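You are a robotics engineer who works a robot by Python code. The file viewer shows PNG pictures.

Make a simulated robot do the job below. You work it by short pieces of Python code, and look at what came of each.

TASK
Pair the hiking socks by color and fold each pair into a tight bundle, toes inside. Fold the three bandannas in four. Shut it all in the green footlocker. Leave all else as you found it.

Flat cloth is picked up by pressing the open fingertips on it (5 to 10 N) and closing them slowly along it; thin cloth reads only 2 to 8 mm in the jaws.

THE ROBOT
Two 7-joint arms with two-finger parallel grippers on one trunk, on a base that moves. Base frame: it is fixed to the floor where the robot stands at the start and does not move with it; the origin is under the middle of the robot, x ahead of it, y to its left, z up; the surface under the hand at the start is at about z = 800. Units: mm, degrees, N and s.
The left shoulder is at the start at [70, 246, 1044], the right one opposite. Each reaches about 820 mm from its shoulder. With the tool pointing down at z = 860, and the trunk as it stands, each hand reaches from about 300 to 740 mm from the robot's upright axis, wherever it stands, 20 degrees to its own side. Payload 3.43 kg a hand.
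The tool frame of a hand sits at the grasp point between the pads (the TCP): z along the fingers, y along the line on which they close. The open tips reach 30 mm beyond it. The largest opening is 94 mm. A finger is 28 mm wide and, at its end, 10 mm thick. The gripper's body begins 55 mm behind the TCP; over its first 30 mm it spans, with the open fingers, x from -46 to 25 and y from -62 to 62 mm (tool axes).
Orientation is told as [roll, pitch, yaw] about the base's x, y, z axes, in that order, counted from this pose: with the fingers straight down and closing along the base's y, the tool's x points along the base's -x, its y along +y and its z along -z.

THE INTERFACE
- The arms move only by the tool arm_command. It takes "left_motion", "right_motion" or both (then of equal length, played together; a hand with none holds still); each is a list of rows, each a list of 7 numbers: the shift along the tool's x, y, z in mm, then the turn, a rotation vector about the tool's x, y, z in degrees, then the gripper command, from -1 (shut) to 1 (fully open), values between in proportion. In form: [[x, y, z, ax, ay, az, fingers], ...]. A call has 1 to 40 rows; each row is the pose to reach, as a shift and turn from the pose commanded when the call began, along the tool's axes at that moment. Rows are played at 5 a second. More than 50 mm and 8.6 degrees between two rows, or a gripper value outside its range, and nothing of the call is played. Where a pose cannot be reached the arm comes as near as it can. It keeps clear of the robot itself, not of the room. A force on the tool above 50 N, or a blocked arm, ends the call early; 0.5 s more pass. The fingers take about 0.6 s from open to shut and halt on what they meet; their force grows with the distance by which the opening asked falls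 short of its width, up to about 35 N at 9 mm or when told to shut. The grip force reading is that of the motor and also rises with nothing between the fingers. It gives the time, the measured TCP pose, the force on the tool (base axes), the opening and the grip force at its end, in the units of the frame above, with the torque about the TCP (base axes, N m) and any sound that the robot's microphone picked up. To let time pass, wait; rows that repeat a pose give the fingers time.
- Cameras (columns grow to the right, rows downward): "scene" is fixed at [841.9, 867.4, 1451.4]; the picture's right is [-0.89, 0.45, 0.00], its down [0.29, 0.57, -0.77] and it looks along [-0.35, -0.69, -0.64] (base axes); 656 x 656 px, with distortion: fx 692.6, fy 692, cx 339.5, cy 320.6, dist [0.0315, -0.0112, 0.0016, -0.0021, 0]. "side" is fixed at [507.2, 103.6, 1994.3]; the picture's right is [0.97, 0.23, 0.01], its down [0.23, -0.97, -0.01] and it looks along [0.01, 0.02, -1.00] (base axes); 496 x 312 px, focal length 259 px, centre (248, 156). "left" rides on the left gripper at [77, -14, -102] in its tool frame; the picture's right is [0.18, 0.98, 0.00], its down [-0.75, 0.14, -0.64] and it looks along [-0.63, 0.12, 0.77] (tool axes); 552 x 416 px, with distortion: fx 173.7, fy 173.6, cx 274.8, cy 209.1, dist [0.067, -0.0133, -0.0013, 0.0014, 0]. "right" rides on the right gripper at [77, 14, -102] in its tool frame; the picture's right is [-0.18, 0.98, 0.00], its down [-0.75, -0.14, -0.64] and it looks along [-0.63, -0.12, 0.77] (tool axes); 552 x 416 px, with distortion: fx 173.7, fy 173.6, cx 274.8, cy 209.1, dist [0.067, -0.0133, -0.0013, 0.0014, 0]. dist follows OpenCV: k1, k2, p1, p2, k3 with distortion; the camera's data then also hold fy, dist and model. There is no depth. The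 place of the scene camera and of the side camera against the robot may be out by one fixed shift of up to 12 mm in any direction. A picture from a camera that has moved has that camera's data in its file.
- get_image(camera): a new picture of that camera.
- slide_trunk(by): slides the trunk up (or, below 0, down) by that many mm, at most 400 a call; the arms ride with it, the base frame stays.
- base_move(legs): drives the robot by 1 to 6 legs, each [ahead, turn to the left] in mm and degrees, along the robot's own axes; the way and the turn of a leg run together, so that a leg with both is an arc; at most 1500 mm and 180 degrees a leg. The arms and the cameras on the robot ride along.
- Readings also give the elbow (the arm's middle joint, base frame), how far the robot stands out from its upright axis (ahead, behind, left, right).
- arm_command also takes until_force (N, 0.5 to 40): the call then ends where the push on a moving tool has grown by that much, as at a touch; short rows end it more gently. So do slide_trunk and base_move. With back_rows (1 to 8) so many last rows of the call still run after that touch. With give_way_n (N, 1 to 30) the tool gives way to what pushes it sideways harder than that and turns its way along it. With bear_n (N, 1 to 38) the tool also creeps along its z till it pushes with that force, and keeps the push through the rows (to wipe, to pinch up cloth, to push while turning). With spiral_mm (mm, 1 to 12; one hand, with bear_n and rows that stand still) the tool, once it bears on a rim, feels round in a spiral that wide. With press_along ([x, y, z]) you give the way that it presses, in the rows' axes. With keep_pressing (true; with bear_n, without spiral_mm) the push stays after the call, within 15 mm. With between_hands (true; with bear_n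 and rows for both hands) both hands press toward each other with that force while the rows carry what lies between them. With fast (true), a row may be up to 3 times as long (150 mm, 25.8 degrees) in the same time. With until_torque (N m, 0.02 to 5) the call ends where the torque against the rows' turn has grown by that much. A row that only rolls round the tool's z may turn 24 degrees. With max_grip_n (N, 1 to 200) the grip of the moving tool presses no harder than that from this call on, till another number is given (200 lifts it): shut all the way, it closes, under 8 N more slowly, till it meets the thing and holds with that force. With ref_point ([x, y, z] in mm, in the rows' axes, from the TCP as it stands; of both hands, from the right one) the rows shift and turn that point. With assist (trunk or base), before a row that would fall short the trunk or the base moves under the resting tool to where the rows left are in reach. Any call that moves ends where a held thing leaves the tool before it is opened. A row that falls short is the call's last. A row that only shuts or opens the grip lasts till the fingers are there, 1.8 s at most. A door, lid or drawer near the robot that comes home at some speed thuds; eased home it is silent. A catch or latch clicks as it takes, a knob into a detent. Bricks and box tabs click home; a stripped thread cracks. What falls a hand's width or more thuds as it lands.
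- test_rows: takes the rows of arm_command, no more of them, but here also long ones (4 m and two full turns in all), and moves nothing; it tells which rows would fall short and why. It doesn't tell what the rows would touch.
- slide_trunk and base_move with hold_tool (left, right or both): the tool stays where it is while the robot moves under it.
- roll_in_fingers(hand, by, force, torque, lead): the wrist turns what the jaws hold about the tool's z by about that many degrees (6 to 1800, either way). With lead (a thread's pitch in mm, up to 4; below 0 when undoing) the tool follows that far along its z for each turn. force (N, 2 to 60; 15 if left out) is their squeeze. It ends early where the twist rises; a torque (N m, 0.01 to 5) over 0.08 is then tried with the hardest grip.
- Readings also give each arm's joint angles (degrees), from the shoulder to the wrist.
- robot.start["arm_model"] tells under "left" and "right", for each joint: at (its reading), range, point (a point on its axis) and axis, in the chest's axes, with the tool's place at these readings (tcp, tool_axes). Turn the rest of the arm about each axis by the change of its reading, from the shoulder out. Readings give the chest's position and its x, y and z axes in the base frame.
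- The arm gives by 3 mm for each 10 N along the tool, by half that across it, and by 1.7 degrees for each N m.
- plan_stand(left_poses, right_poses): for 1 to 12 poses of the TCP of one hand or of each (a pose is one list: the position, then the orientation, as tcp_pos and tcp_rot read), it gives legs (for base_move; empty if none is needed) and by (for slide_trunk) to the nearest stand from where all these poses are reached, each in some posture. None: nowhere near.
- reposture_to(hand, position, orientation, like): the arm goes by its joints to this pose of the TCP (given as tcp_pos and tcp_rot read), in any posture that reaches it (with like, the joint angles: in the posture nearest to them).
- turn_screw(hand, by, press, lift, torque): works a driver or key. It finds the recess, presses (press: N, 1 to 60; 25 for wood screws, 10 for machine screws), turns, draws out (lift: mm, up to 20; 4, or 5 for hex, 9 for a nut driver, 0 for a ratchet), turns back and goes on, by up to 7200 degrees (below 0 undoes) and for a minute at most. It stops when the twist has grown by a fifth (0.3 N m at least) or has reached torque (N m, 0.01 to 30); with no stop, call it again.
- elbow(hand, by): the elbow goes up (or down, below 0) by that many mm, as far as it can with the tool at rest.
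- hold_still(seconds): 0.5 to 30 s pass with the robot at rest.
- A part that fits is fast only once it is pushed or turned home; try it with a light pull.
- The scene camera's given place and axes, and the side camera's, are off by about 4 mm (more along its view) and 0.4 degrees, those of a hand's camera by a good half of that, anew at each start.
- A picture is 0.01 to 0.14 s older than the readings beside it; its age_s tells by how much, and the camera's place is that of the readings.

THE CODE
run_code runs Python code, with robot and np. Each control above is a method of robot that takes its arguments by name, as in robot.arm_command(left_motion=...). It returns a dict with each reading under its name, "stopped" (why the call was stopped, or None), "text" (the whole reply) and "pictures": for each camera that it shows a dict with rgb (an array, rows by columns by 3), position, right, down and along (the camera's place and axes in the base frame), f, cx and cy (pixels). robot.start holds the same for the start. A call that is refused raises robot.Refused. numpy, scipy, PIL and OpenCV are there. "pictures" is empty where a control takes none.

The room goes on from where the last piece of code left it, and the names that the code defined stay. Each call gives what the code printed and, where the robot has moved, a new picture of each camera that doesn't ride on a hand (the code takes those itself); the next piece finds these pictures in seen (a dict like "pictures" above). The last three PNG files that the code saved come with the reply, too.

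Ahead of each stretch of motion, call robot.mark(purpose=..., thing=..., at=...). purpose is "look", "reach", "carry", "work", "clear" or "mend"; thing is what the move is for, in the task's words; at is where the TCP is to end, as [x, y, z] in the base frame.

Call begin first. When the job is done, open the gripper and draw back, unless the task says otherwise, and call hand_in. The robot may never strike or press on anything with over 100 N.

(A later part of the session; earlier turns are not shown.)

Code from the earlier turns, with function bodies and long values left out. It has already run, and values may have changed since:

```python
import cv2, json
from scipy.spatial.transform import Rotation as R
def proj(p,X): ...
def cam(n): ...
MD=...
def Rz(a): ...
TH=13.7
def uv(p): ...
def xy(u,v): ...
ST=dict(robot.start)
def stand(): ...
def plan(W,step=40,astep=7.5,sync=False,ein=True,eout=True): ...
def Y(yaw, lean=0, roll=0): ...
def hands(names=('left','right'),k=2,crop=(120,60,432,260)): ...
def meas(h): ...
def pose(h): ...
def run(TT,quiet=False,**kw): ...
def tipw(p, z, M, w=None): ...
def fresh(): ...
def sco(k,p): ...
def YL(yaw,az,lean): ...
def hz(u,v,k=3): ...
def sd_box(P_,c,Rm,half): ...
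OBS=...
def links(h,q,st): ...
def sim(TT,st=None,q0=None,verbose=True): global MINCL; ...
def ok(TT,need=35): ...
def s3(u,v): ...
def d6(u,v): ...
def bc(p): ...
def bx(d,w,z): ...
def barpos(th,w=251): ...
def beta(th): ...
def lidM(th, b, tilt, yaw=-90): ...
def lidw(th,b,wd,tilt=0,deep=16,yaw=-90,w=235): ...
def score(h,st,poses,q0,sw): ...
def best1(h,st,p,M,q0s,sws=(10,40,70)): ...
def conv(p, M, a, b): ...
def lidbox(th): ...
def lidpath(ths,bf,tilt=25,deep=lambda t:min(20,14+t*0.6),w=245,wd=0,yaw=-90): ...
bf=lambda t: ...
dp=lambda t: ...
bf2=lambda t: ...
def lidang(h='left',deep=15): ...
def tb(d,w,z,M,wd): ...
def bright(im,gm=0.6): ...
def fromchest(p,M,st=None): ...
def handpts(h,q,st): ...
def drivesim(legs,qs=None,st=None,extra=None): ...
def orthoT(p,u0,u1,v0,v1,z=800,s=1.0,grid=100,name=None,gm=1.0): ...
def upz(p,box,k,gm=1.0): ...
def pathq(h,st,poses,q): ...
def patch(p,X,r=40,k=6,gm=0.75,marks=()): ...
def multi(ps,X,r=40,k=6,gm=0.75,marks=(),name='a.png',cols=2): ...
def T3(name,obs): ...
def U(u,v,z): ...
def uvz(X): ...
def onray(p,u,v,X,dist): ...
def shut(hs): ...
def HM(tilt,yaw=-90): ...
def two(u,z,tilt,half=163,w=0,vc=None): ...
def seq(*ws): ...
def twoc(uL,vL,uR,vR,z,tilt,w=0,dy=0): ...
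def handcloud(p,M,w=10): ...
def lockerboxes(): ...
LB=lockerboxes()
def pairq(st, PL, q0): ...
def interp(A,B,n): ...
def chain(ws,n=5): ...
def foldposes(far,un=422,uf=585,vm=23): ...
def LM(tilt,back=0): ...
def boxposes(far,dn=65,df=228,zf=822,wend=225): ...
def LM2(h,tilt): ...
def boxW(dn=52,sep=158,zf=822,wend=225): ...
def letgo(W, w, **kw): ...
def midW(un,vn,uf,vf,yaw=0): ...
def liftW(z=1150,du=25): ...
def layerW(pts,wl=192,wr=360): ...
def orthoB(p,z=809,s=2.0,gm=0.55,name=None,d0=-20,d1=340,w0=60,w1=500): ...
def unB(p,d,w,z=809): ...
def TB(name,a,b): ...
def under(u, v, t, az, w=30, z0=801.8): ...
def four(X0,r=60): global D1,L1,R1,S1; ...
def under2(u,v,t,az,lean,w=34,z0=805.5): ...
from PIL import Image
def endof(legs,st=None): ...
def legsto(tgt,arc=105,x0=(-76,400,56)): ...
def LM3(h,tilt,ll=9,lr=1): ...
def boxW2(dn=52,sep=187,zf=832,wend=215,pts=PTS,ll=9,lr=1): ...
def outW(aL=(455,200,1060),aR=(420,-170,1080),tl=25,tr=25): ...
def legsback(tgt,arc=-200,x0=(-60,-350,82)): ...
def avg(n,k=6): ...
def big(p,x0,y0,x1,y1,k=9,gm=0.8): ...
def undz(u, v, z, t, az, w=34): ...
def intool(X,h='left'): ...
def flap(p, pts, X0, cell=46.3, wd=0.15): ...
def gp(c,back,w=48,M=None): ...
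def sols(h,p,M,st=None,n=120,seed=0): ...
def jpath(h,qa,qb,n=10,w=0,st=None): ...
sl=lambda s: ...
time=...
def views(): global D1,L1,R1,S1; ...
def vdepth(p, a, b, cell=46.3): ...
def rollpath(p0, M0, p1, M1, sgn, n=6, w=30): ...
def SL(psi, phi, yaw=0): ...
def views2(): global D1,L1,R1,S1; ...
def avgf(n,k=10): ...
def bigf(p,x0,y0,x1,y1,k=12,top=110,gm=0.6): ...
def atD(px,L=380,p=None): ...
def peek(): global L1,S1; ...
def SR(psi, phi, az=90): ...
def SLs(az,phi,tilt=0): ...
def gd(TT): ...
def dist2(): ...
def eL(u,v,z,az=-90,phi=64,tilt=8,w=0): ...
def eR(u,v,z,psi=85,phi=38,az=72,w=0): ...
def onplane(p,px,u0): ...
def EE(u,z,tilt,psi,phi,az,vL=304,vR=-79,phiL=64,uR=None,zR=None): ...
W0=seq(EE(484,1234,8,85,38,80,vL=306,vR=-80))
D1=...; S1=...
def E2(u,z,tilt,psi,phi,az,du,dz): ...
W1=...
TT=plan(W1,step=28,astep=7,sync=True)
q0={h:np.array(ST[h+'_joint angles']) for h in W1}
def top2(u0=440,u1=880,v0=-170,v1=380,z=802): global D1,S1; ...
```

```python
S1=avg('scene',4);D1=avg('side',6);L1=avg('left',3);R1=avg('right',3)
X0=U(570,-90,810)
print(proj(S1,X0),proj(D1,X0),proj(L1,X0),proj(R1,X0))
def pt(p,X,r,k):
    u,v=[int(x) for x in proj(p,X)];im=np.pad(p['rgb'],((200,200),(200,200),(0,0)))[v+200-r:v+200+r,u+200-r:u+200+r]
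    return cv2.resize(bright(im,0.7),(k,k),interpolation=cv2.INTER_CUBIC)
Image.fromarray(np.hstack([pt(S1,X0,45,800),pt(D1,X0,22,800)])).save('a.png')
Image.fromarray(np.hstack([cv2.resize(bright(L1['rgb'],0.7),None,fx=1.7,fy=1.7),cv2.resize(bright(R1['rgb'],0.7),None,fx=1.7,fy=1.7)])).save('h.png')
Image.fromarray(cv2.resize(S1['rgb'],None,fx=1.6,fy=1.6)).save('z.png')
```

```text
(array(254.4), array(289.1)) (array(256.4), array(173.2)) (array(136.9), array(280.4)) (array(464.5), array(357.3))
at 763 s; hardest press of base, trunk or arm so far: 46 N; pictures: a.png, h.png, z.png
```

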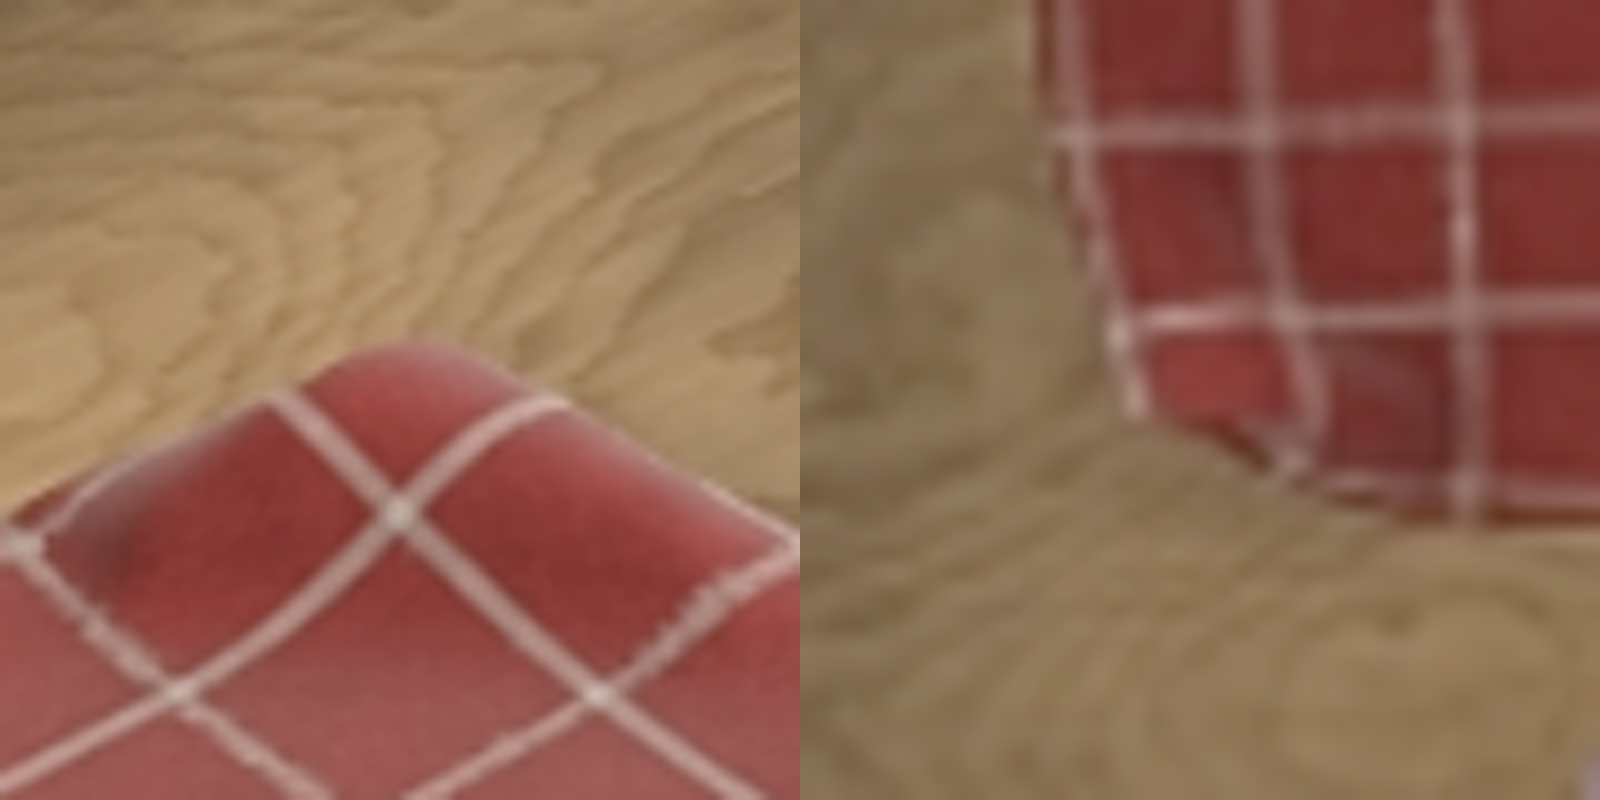

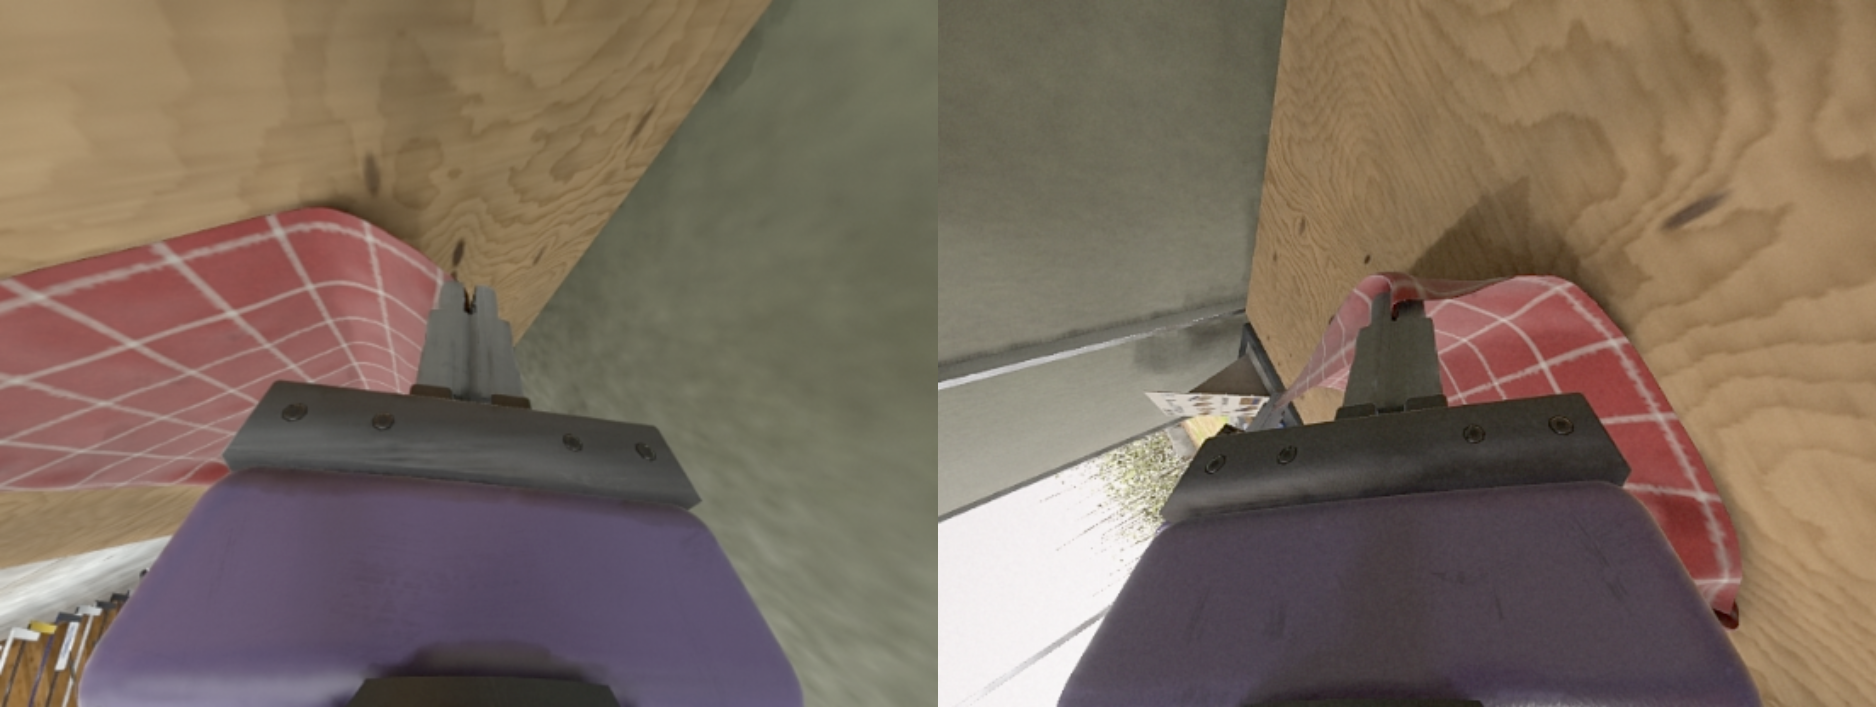

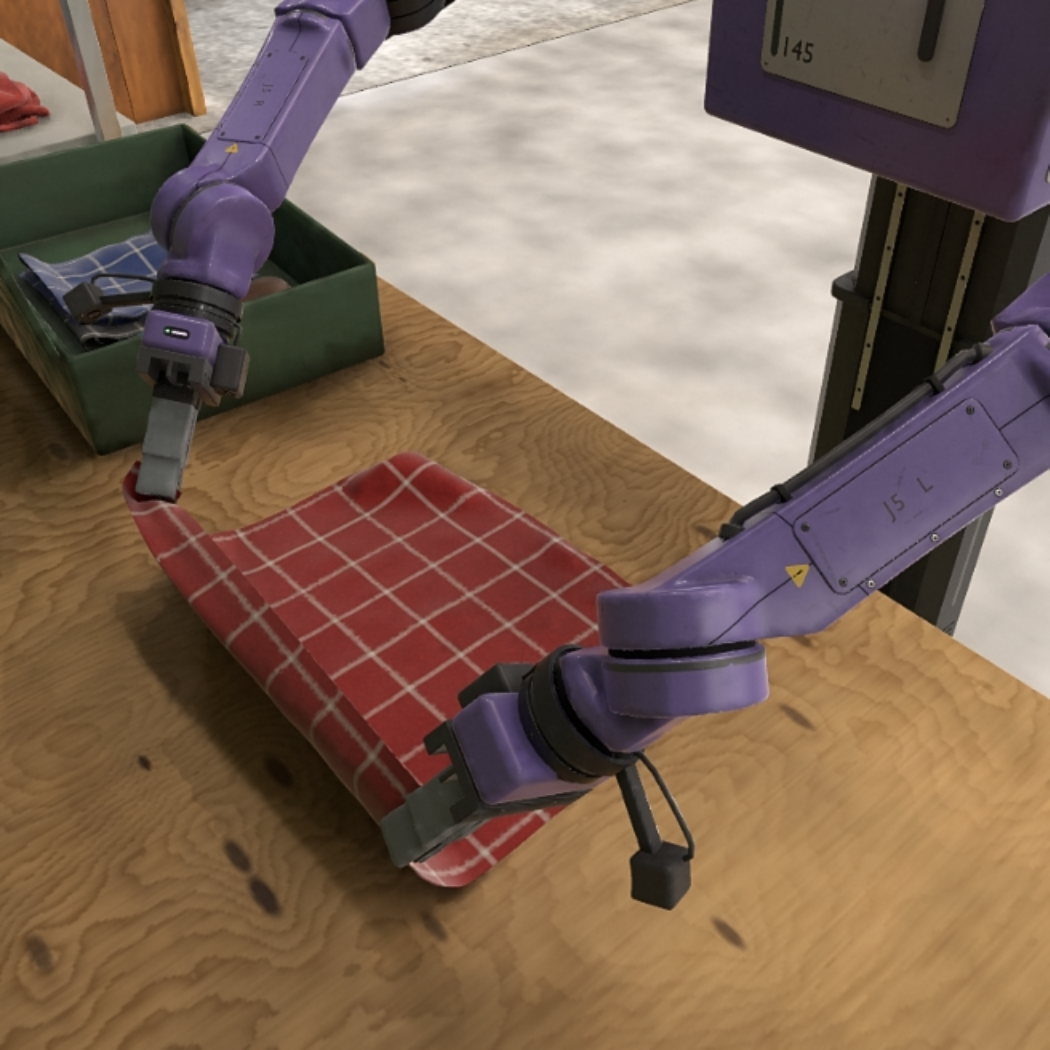

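```python
Wf=seq(EE(772,940,38,76,42,44,301,-85,uR=760,zR=934),
       EE(695,950,42,82,41,60,293,-94,uR=698,zR=942),
       EE(615,912,46,88,40,77,286,-101,uR=630,zR=899),
       EE(556,858,48,90,40,86,283,-104,uR=580,zR=848))
TT=plan(Wf,step=22,sync=True);print(gd(TT));print(ok(TT,need=10))
q0={h:np.array(ST[h+'_joint angles']) for h in('left','right')}
print(pairq(stand(),{h:list(zip(T[0],T[1])) for h,T in TT.items()},q0)[:4])
print({k:v for k,v in LB.items()}.keys(),OBS.keys())
```

```text
[392. 391. 391. 391. 391. 391. 392. 392. 392. 392. 392. 392. 392. 392. 392. 392.]
left n 16 maxerr 0.3 qend [ 110.   31.   11.  115.  -54.   48. -106.] qmin [  84.   29.   11.   47.  -54.  -35. -106.] qmax [120.  41.  65. 116. -32.  48. -81.] clear table 81 elbow end [ 269.  557. 1283.]
right n 16 maxerr 0.5 qend [ 62.  59.  88.  87. 121.  54. -15.] qmin [ 62.  38.  77.  69.  92.  26. -15.] qmax [ 81.  59.  89.  88. 121.  54.  54.] clear locker 18 elbow end [ 387. -310. 1140.]
TEST every row is in reach
True
(0.5, 28, 344, (18, 'right', 'lwall'))
dict_keys(['front', 'back', 'lwall', 'rwall', 'lid', 'socks']) dict_keys(['locker', 'table', 'postL', 'postR', 'lid', 'table2', 'legR', 'legR2', 'table3', 'postL2', 'rack'])
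at 766 s; hardest press of base, trunk or arm so far: 46 N; pictures: scene, side
```

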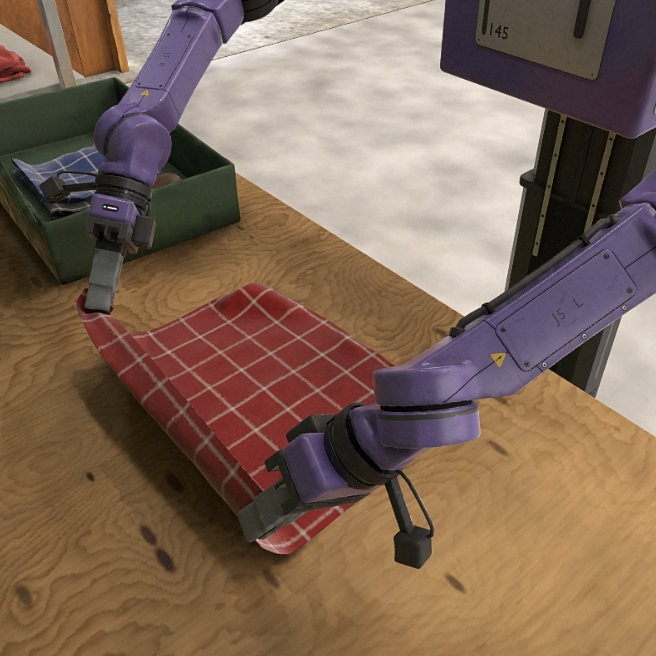

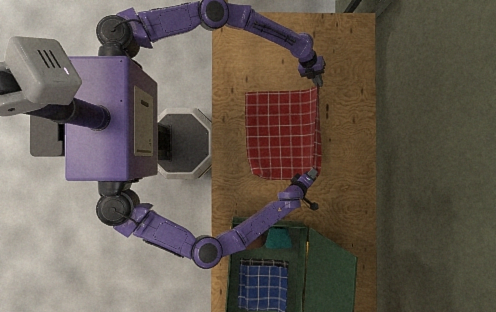

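```python
Wf=seq(EE(772,940,38,76,43,44,301,-85,uR=760,zR=934),
       EE(695,950,42,82,44,59,293,-94,uR=698,zR=942),
       EE(615,912,46,88,45,75,286,-101,uR=630,zR=899),
       EE(556,858,48,90,45,84,283,-104,uR=580,zR=849))
TT=plan(Wf,step=22,sync=True);print(gd(TT))
print(pairq(stand(),{h:list(zip(T[0],T[1])) for h,T in TT.items()},q0)[:4])
if ok(TT,need=22):
    robot.mark(purpose='work',thing='red bandanna, first fold',at=[float(x) for x in TT['left'][0][-1]])
    run(TT)
    top2(460,900,-200,380);hands()
```

```text
[392. 391. 391. 391. 391. 391. 392. 392. 392. 392. 392. 392. 392. 392. 392. 392.]
(0.4, 28, 344, (36, 'right', 'lwall'))
left n 16 maxerr 0.3 qend [ 110.   31.   11.  115.  -54.   48. -106.] qmin [  84.   29.   11.   47.  -54.  -35. -106.] qmax [120.  41.  65. 116. -32.  48. -81.] clear table 81 elbow end [ 269.  557. 1283.]
right n 16 maxerr 0.4 qend [ 67.  60.  83.  91. 115.  50.  -5.] qmin [67. 38. 77. 69. 93. 26. -5.] qmax [ 81.  60.  84.  91. 115.  50.  54.] clear locker 36 elbow end [ 390. -312. 1153.]
TEST every row is in reach
t 772.6 stopped: None base [55.2, 101.2, 14.0] chest [56.3, 102.7, 1223.6]
  left [476.7, 409.1, 853.8] [51.1, -17.4, -96.3] F [1.2, 1.3, -0.4] w 4.3 gf 35.1 q [110.3, 30.2, 10.1, 115.5, -54.4, 49.2, -105.1] el [271.0, 555.0, 1284.0]
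  right [590.6, 24.5, 862.7] [-45.2, 0.2, -172.4] F [0.8, 0.5, 0.5] w 1.8 gf 35.4 q [66.9, 60.1, 82.8, 90.8, 115.8, 49.8, -5.4] el [390.0, -311.0, 1154.0]
  > left joints allow a turn about the tool's z of: [100.0, -360.0]
  > right joints allow a turn about the tool's z of: [200.0, -170.0]
  > hardest press of base, trunk or arm so far: 46 N
  > stops so far: 1
at 774 s; hardest press of base, trunk or arm so far: 46 N; pictures: scene, side, o.png, h.png
```

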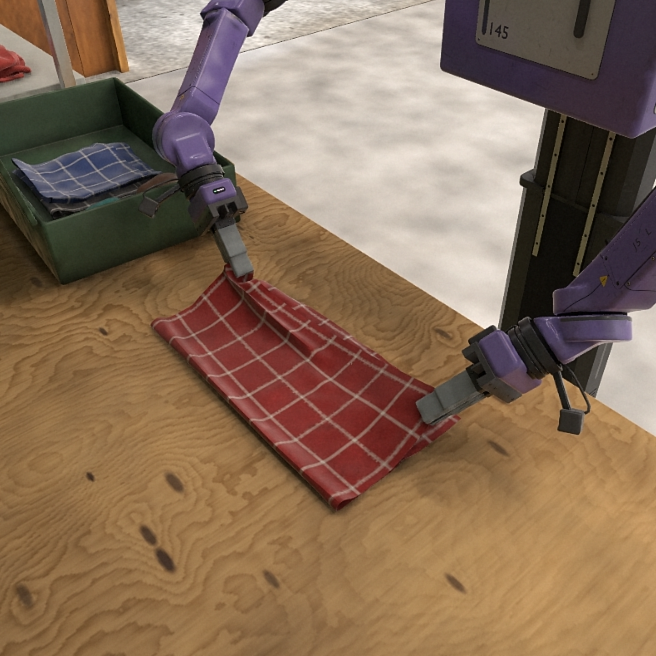

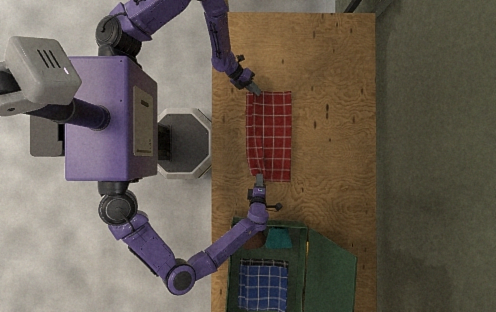

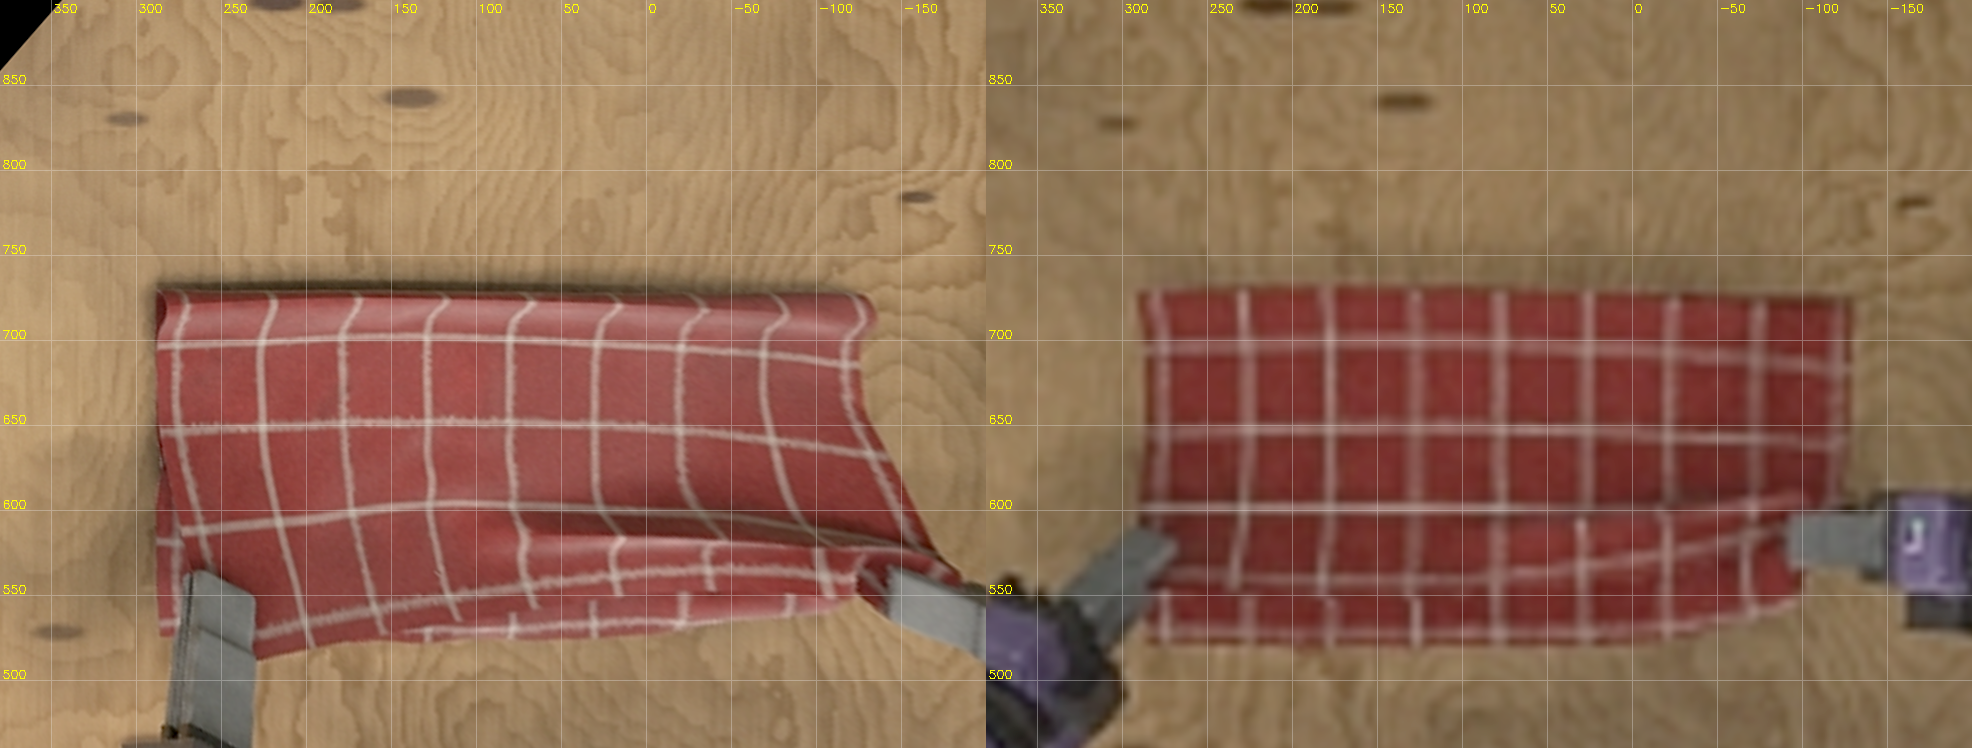

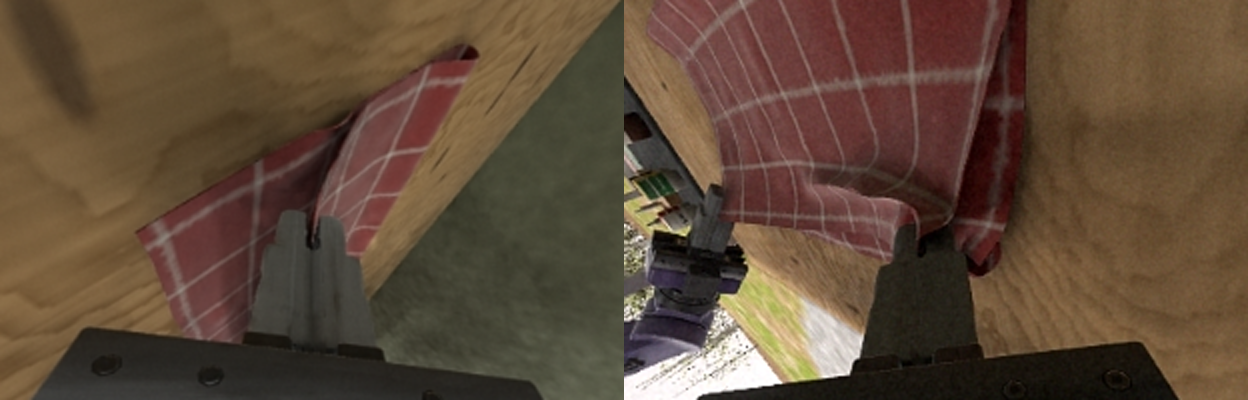

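```python
Wf=seq(EE(541,846,48,90,45,85,284,-106,uR=565,zR=839))
TT=plan(Wf,step=9,sync=True);print(gd(TT))
for h,T in TT.items():
    pts,rad=handcloud(T[0][-1],T[1][-1]);print(h,(pts[:,2]-rad).min())
q0={h:np.array(ST[h+'_joint angles']) for h in('left','right')}
print(pairq(stand(),{h:list(zip(T[0],T[1])) for h,T in TT.items()},q0)[:4])
if ok(TT,need=18):
    robot.mark(purpose='work',thing='red bandanna, first fold',at=[float(x) for x in TT['left'][0][-1]])
    run(TT)
    top2(460,800,-200,380);hands()
```

```text
[393. 394. 395. 395.]
left 807.6610064383551
right 815.6862915010153
(0.1, 28, 344, (26, 'right', 'lwall'))
left n 4 maxerr 0.1 qend [ 108.   30.   10.  116.  -55.   52. -108.] qmin [ 108.   30.   10.  116.  -55.   50. -108.] qmax [ 110.   30.   10.  116.  -54.   52. -106.] clear table 69 elbow end [ 272.  556. 1274.]
right n 4 maxerr 0.0 qend [ 65.  61.  82.  92. 116.  49.  -7.] qmin [ 65.  60.  82.  91. 116.  49.  -7.] qmax [ 67.  61.  83.  92. 116.  50.  -6.] clear locker 26 elbow end [ 385. -317. 1152.]
TEST every row is in reach
t 778.5 stopped: None base [55.2, 101.2, 14.0] chest [56.4, 102.7, 1222.7]
  left [462.1, 405.8, 841.5] [51.0, -17.4, -96.3] F [1.5, 1.5, -0.2] w 4.3 gf 35.4 q [107.9, 31.2, 10.3, 116.2, -55.3, 51.8, -107.9] el [270.0, 559.0, 1272.0]
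  right [576.9, 18.6, 852.4] [-45.2, 0.1, -171.4] F [1.1, 0.5, 0.5] w 1.8 gf 35.1 q [65.6, 61.4, 82.3, 92.4, 116.1, 48.9, -6.9] el [385.0, -317.0, 1151.0]
  > left joints allow a turn about the tool's z of: [90.0, -360.0]
  > right joints allow a turn about the tool's z of: [200.0, -170.0]
  > hardest press of base, trunk or arm so far: 46 N
  > stops so far: 1
at 780 s; hardest press of base, trunk or arm so far: 46 N; pictures: scene, side, o.png, h.png
```

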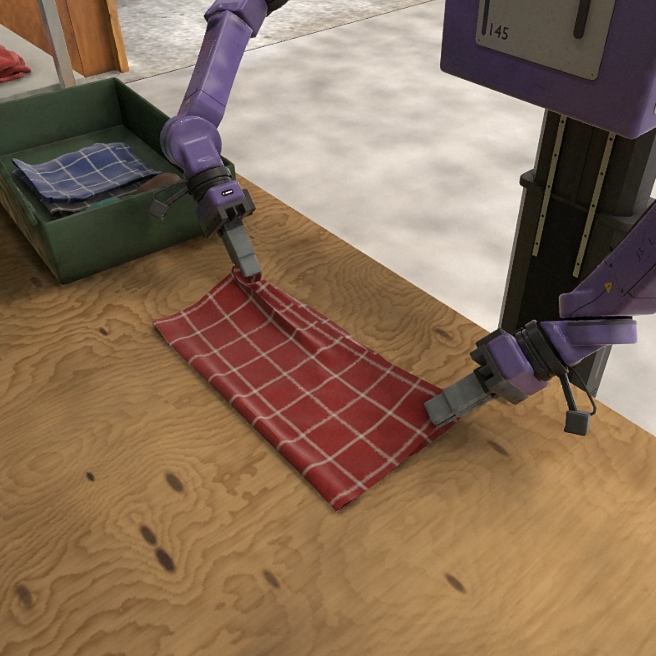

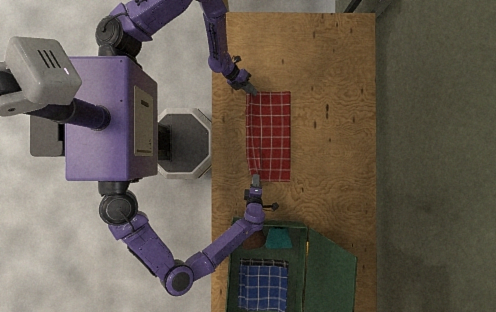

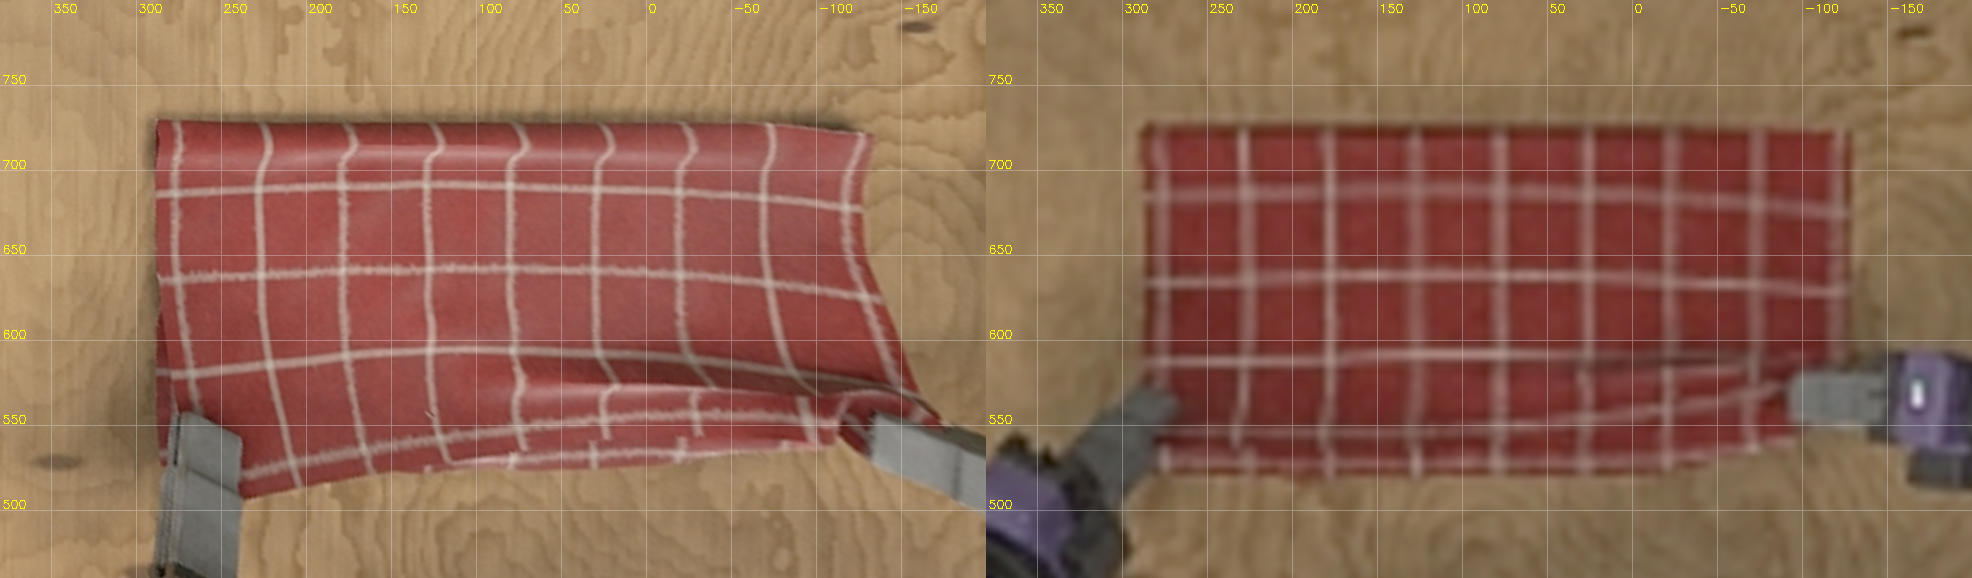

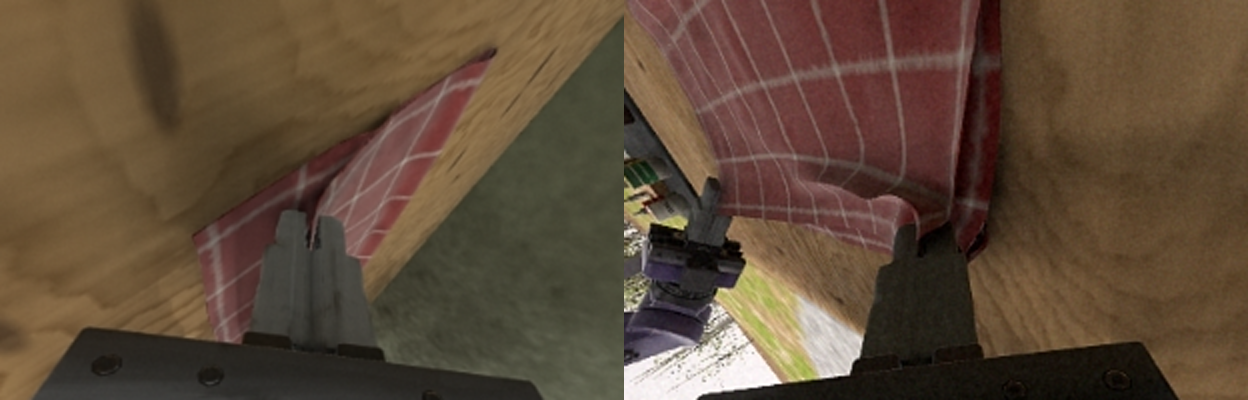

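```python
def midW2(un,vn,uf,vf,yaw=0):
    W={}
    p,M=pose('left');t=p+30*M[:,2];u0,v0=uv(t);Mp=Y(TH+yaw-180,2);Mm=YL(TH-130,TH+180,14)
    Mi=R.from_rotvec(0.22*R.from_matrix(Mm@M.T).as_rotvec()).as_matrix()@M
    W['left']=[tipw(xy(u0-16,v0+26),t[2]+14,M,22),tipw(xy(u0-20,v0+40),t[2]+52,Mi,28),tipw(xy(uf-70,vf+140),905,Mm,40),tipw(xy(uf,vf+8),855,Mp,44)]
    p,M=pose('right');t=p+30*M[:,2];u0,v0=uv(t);Mp=Y(TH+yaw,-2)
    sl=lambda s:R.from_rotvec(s*R.from_matrix(Mp@M.T).as_rotvec()).as_matrix()@M
    W['right']=[tipw(xy(u0-4,v0-26),t[2]+20,M,22),tipw(xy(u0-12,v0-30),t[2]+62,sl(.12),28),tipw(xy(un-5,vn-120),905,sl(.6),40),tipw(xy(un,vn-8),855,Mp,44)]
    print('right turn',np.degrees(R.from_matrix(Mp@M.T).as_rotvec()).round(0))
    return W
W=midW2(519,79,709,79)
TT=letgo(W,20,sync=True,step=34)
q0={h:np.array(ST[h+'_joint angles']) for h in('left','right')}
print(pairq(stand(),{h:list(zip(T[0],T[1])) for h,T in TT.items()},q0)[:4])
print(ok(TT,need=18))
for h in('left','right'):
    p,M=pose(h);print(h,'tip',uvz(p+30*M[:,2]).round(0),'y',(Rz(-TH)@M[:,1]).round(2),'z',(Rz(-TH)@M[:,2]).round(2),'x',(Rz(-TH)@M[:,0]).round(2))
```

```text
right turn [ -10.   66. -161.]
(0.5, 3, 5, (22, 'right', 'lwall'))
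left n 30 maxerr 0.4 qend [  87.  -17.   34.   24.  -17.  -78. -127.] qmin [  87.  -17.   -2.   24.  -60.  -78. -127.] qmax [135.  36.  34. 127. -17.  52. -86.] clear table 69 elbow end [ 351.  327. 1182.]
right n 30 maxerr 0.5 qend [ 25.   4. 137.  98. -39. 146. 169.] qmin [ 25.   4.  75.  92. -39.  35.  -9.] qmax [ 78.  79. 137. 133. 116. 146. 169.] clear locker 26 elbow end [321. -86. 969.]
TEST every row is in reach
True
left tip [566. 273. 823.] y [0.7 0.  0.7] z [ 0.7 -0.4 -0.6] x [ 0.3  0.9 -0.3]
right tip [566. -98. 831.] y [-0.1 -0.7 -0.7] z [ 0.1  0.7 -0.7] x [ 1.  -0.1  0. ]
at 783 s; hardest press of base, trunk or arm so far: 46 N; pictures: scene, side
```

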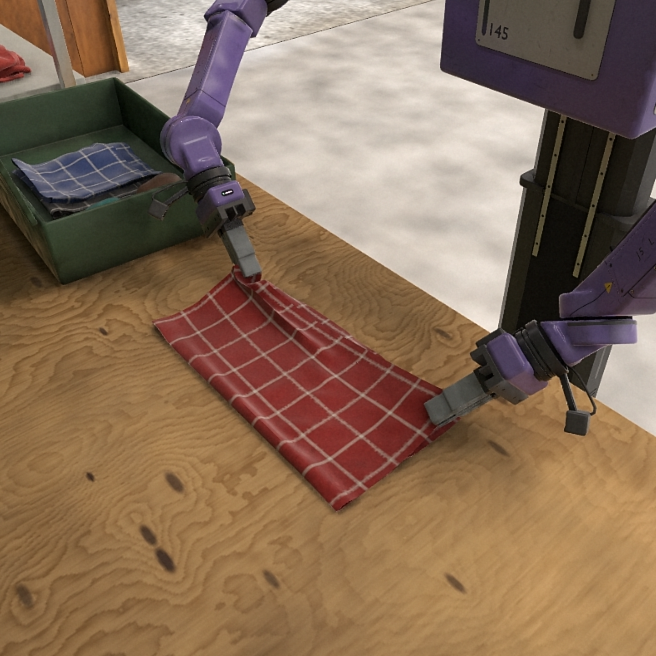

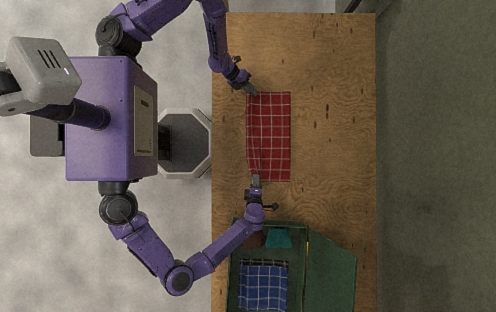

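```python
def midW2(un,vn,uf,vf,yaw=0,lf=2):
    W={}
    p,M=pose('left');t=p+30*M[:,2];u0,v0=uv(t);Mp=Y(TH+yaw-180,lf);Mm=YL(TH-130,TH+180,14)
    Mi=R.from_rotvec(0.22*R.from_matrix(Mm@M.T).as_rotvec()).as_matrix()@M
    W['left']=[tipw(xy(u0-16,v0+26),t[2]+14,M,22),tipw(xy(u0-20,v0+40),t[2]+52,Mi,28),tipw(xy(uf-85,vf+180),905,Mm,36),tipw(xy(uf-25,vf+70),890,YL(TH-165,TH+180,6),42),tipw(xy(uf,vf+8),855,Mp,44)]
    p,M=pose('right');t=p+30*M[:,2];u0,v0=uv(t);Mp=Y(TH+yaw,-2)
    W['right']=[tipw(xy(u0-4,v0-26),t[2]+20,M,22),tipw(xy(u0-12,v0-30),t[2]+62,SR(70,50,82),28),tipw(xy(un+10,vn-160),910,SR(10,66,82),36),tipw(xy(un,vn-70),890,SR(-55,80,84),42),tipw(xy(un,vn-8),855,Mp,44)]
    print([round(np.degrees(R.from_matrix(b[1]@a[1].T).magnitude())) for a,b in zip(W['right'][:-1],W['right'][1:])])
    return W
W=midW2(519,79,709,79)
TT=letgo(W,20,sync=True,step=34)
r=pairq(stand(),{h:list(zip(T[0],T[1])) for h,T in TT.items()},q0);print(r[:4])
print(ok(TT,need=18))
print({h:MD[h]['rg'].T for h in MD})
```

```text
[19, 62, 68, 42]
(0.5, 6, 4, (22, 'right', 'lwall'))
left n 34 maxerr 0.5 qend [  86.  -17.   35.   23.  -19.  -78. -126.] qmin [  86.  -17.   -2.   23.  -60.  -78. -126.] qmax [136.  36.  35. 127. -19.  52. -88.] clear table 69 elbow end [ 351.  328. 1181.]
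right n 34 maxerr 0.5 qend [  93.   18.   63.   99.   65.   75. -119.] qmin [  66.   18.   63.   92.   65.   49. -119.] qmax [ 93.  72.  83. 116. 116.  75.  -7.] clear locker 26 elbow end [ 474. -111. 1223.]
TEST every row is in reach
True
{'left': array([[ -66.,  -23., -147.,    2., -164., -164., -172.],
       [ 170.,  147.,  147.,  144.,  164.,  164.,  172.]]), 'right': array([[ -66.,  -23., -147.,    2., -164., -164., -172.],
       [ 170.,  147.,  147.,  144.,  164.,  164.,  172.]])}
at 786 s; hardest press of base, trunk or arm so far: 46 N; pictures: scene, side
```

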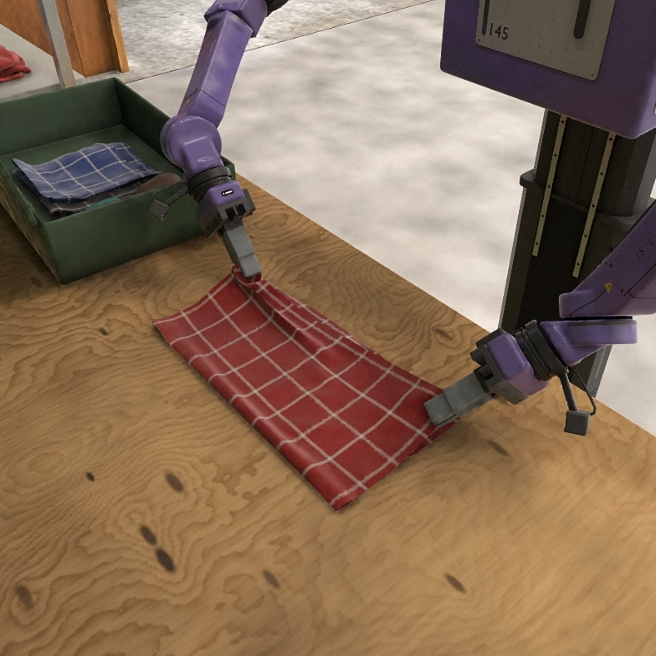

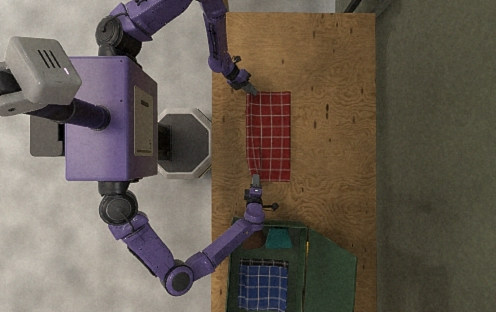

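```python
W=midW2(519-42,79,709-42,79)
TT=letgo(W,20,sync=True,step=34)
r=pairq(stand(),{h:list(zip(T[0],T[1])) for h,T in TT.items()},q0);print(r[:4])
print(ok(TT,need=18))
# then the pinch and lift from the moved stand
st=stand();st2=(st[0]+42*np.cos(np.radians(st[2])),st[1]+42*np.sin(np.radians(st[2])),st[2],st[3])
PL={'left':chain([tipw(xy(709,87),855,Y(TH-180,2),44),tipw(xy(709,79),803,Y(TH-180,2),44)]),'right':chain([tipw(xy(519,71),855,Y(TH,-2),44),tipw(xy(519,79),803,Y(TH,-2),44)])}
r2=pairq(st2,PL,r[4]);print(r2)
drivesim([[42,0]],qs=r[4])
```

```text
[19, 62, 68, 42]
(0.5, 12, 38, (22, 'right', 'lwall'))
left n 34 maxerr 0.5 qend [ 100.  -11.   33.   53.  -22.  -63. -121.] qmin [ 100.  -11.   -2.   53.  -60.  -63. -121.] qmax [138.  36.  33. 127. -22.  52. -89.] clear table 69 elbow end [ 355.  356. 1246.]
right n 34 maxerr 0.5 qend [  93.   19.   63.  107.   61.   76. -112.] qmin [  66.   19.   63.   92.   60.   49. -112.] qmax [ 93.  74.  83. 126. 116.  76.  -7.] clear locker 26 elbow end [ 475. -119. 1223.]
TEST every row is in reach
True
(0.3, 8, 26, (217, 'right', 'front'), {'left': array([  89.7,  -14.7,   30.9,   41.7,  -23.6,  -62.6, -123. ]), 'right': array([  86.4,   15.4,   60.5,  100.5,   57.8,   71.6, -109.8])})
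end 97 113 14 uv [121.  87.] [((47, 97, 113, 14), ('left', 'table')), ((47, 97, 113, 14), ('right', 'table')), ((244, 97, 113, 14), ('right', 'locker')), ((284, 97, 113, 14), ('body', 'table')), ((300, 97, 113, 14), ('right', 'lid'))]
at 786 s; hardest press of base, trunk or arm so far: 46 N; pictures: scene, side
```

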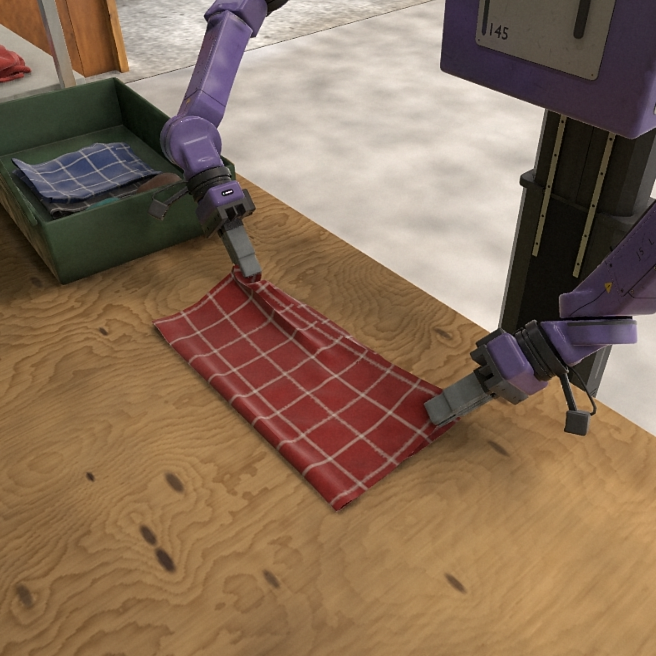

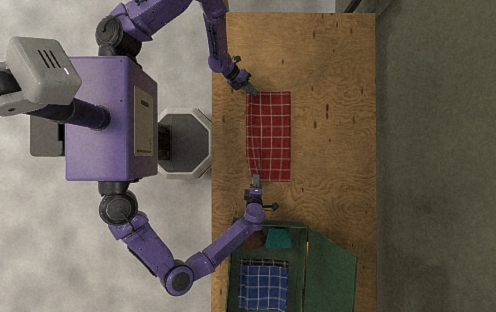

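```python
W=midW2(519-42,79,709-42,79)
W1={h:w[:2] for h,w in W.items()};W2={h:w[2:] for h,w in W.items()}
TT=letgo(W1,20,sync=True,step=22)
if ok(TT,need=18):
    robot.mark(purpose='clear',thing='red bandanna',at=[float(x) for x in TT['left'][0][-1]])
    run(TT)
    top2(460,800,-200,380);hands()
```

```text
[19, 62, 68, 42]
left n 7 maxerr 0.5 qend [ 128.   29.   -1.  126.  -52.   37. -104.] qmin [ 108.   29.   -1.  116.  -60.   37. -108.] qmax [ 128.   36.   10.  126.  -52.   52. -104.] clear table 69 elbow end [ 241.  548. 1356.]
right n 7 maxerr 0.4 qend [ 74.  72.  82. 104. 104.  54. -13.] qmin [ 66.  61.  82.  92. 104.  49. -13.] qmax [ 74.  72.  83. 104. 116.  54.  -7.] clear locker 26 elbow end [ 358. -350. 1186.]
TEST every row is in reach
t 788.3 stopped: None base [55.2, 101.2, 14.0] chest [56.3, 102.9, 1222.7]
  left [435.7, 439.9, 897.4] [42.8, -10.6, -99.1] F [0.6, 0.9, -0.6] w 27.4 gf 0.2 q [128.4, 28.7, -1.8, 126.6, -53.2, 38.0, -103.1] el [241.0, 547.0, 1357.0]
  right [570.6, -12.0, 915.8] [-38.2, 13.0, -158.9] F [0.6, -0.1, -0.5] w 26.6 gf 0.0 q [74.3, 71.7, 81.8, 104.7, 104.3, 53.9, -12.9] el [357.0, -350.0, 1187.0]
  > left joints allow a turn about the tool's z of: [100.0, -360.0]
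  > right joints allow a turn about the tool's z of: [190.0, -160.0]
  > hardest press of base, trunk or arm so far: 46 N
  > stops so far: 1
at 788 s; hardest press of base, trunk or arm so far: 46 N; pictures: scene, side, o.png, h.png
```

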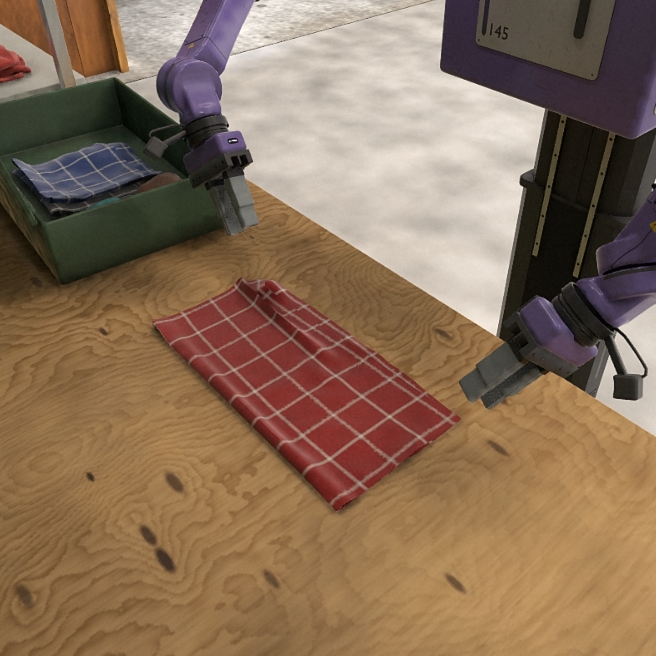

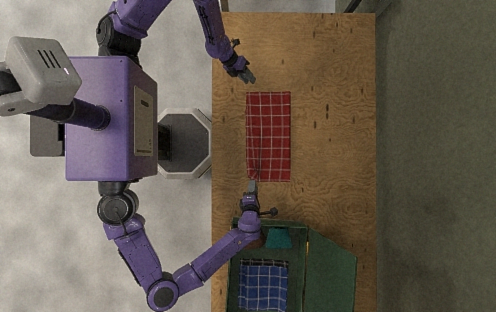

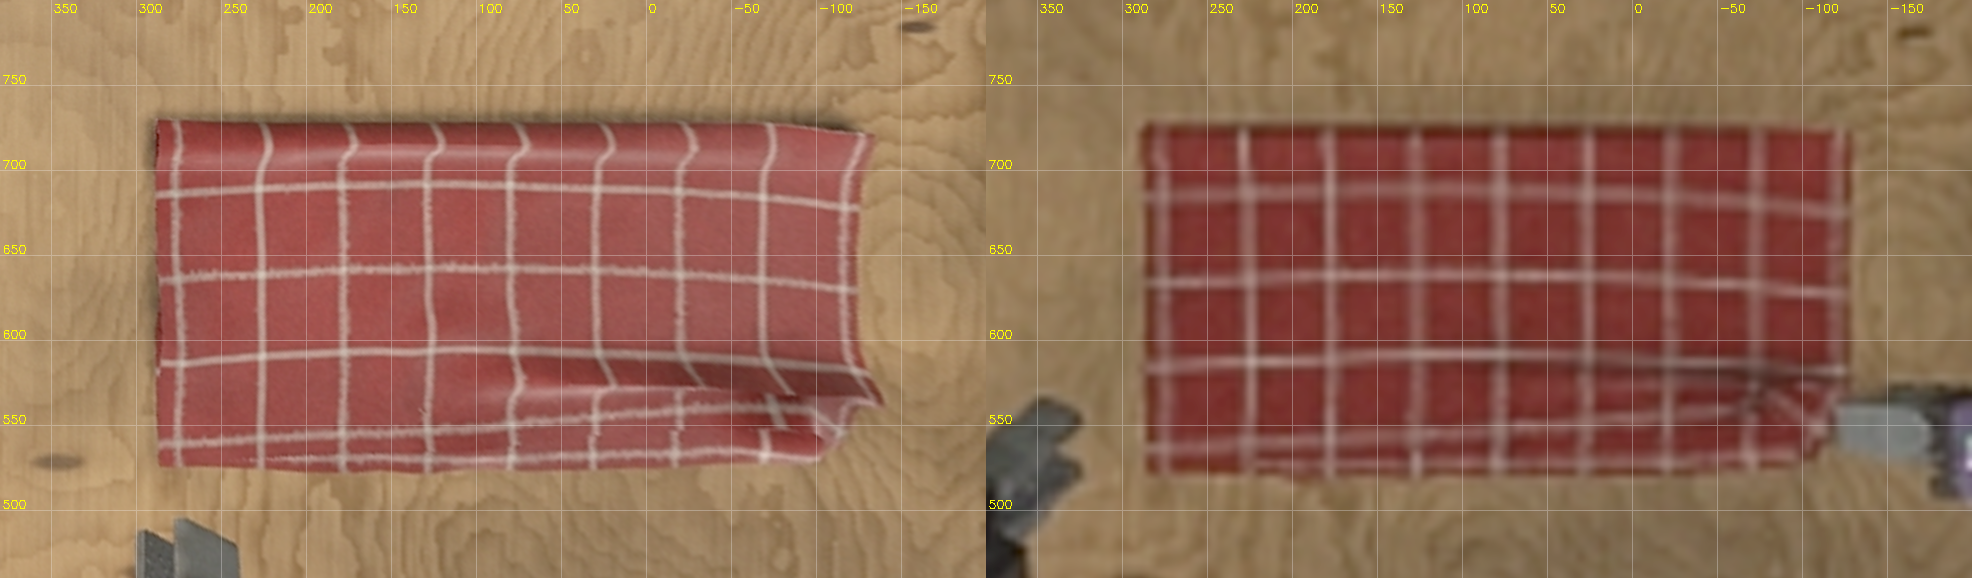

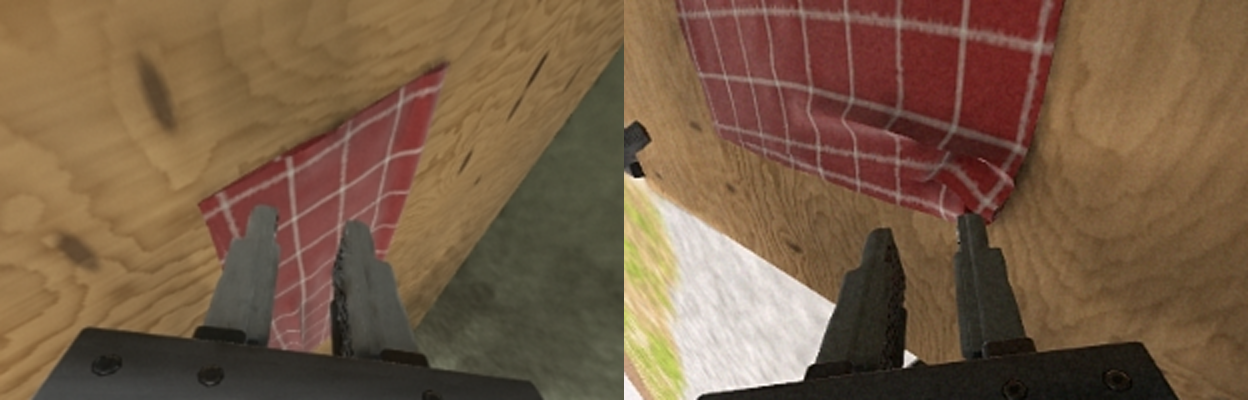

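```python
S1=avg('scene',4);R1=avg('right',4)
X0=U(560,-80,810)
Image.fromarray(np.hstack([pt(S1,X0,50,850),pt(R1,X0,60,850)])).save('a.png')
```

```text
at 788 s; hardest press of base, trunk or arm so far: 46 N; pictures: a.png
```

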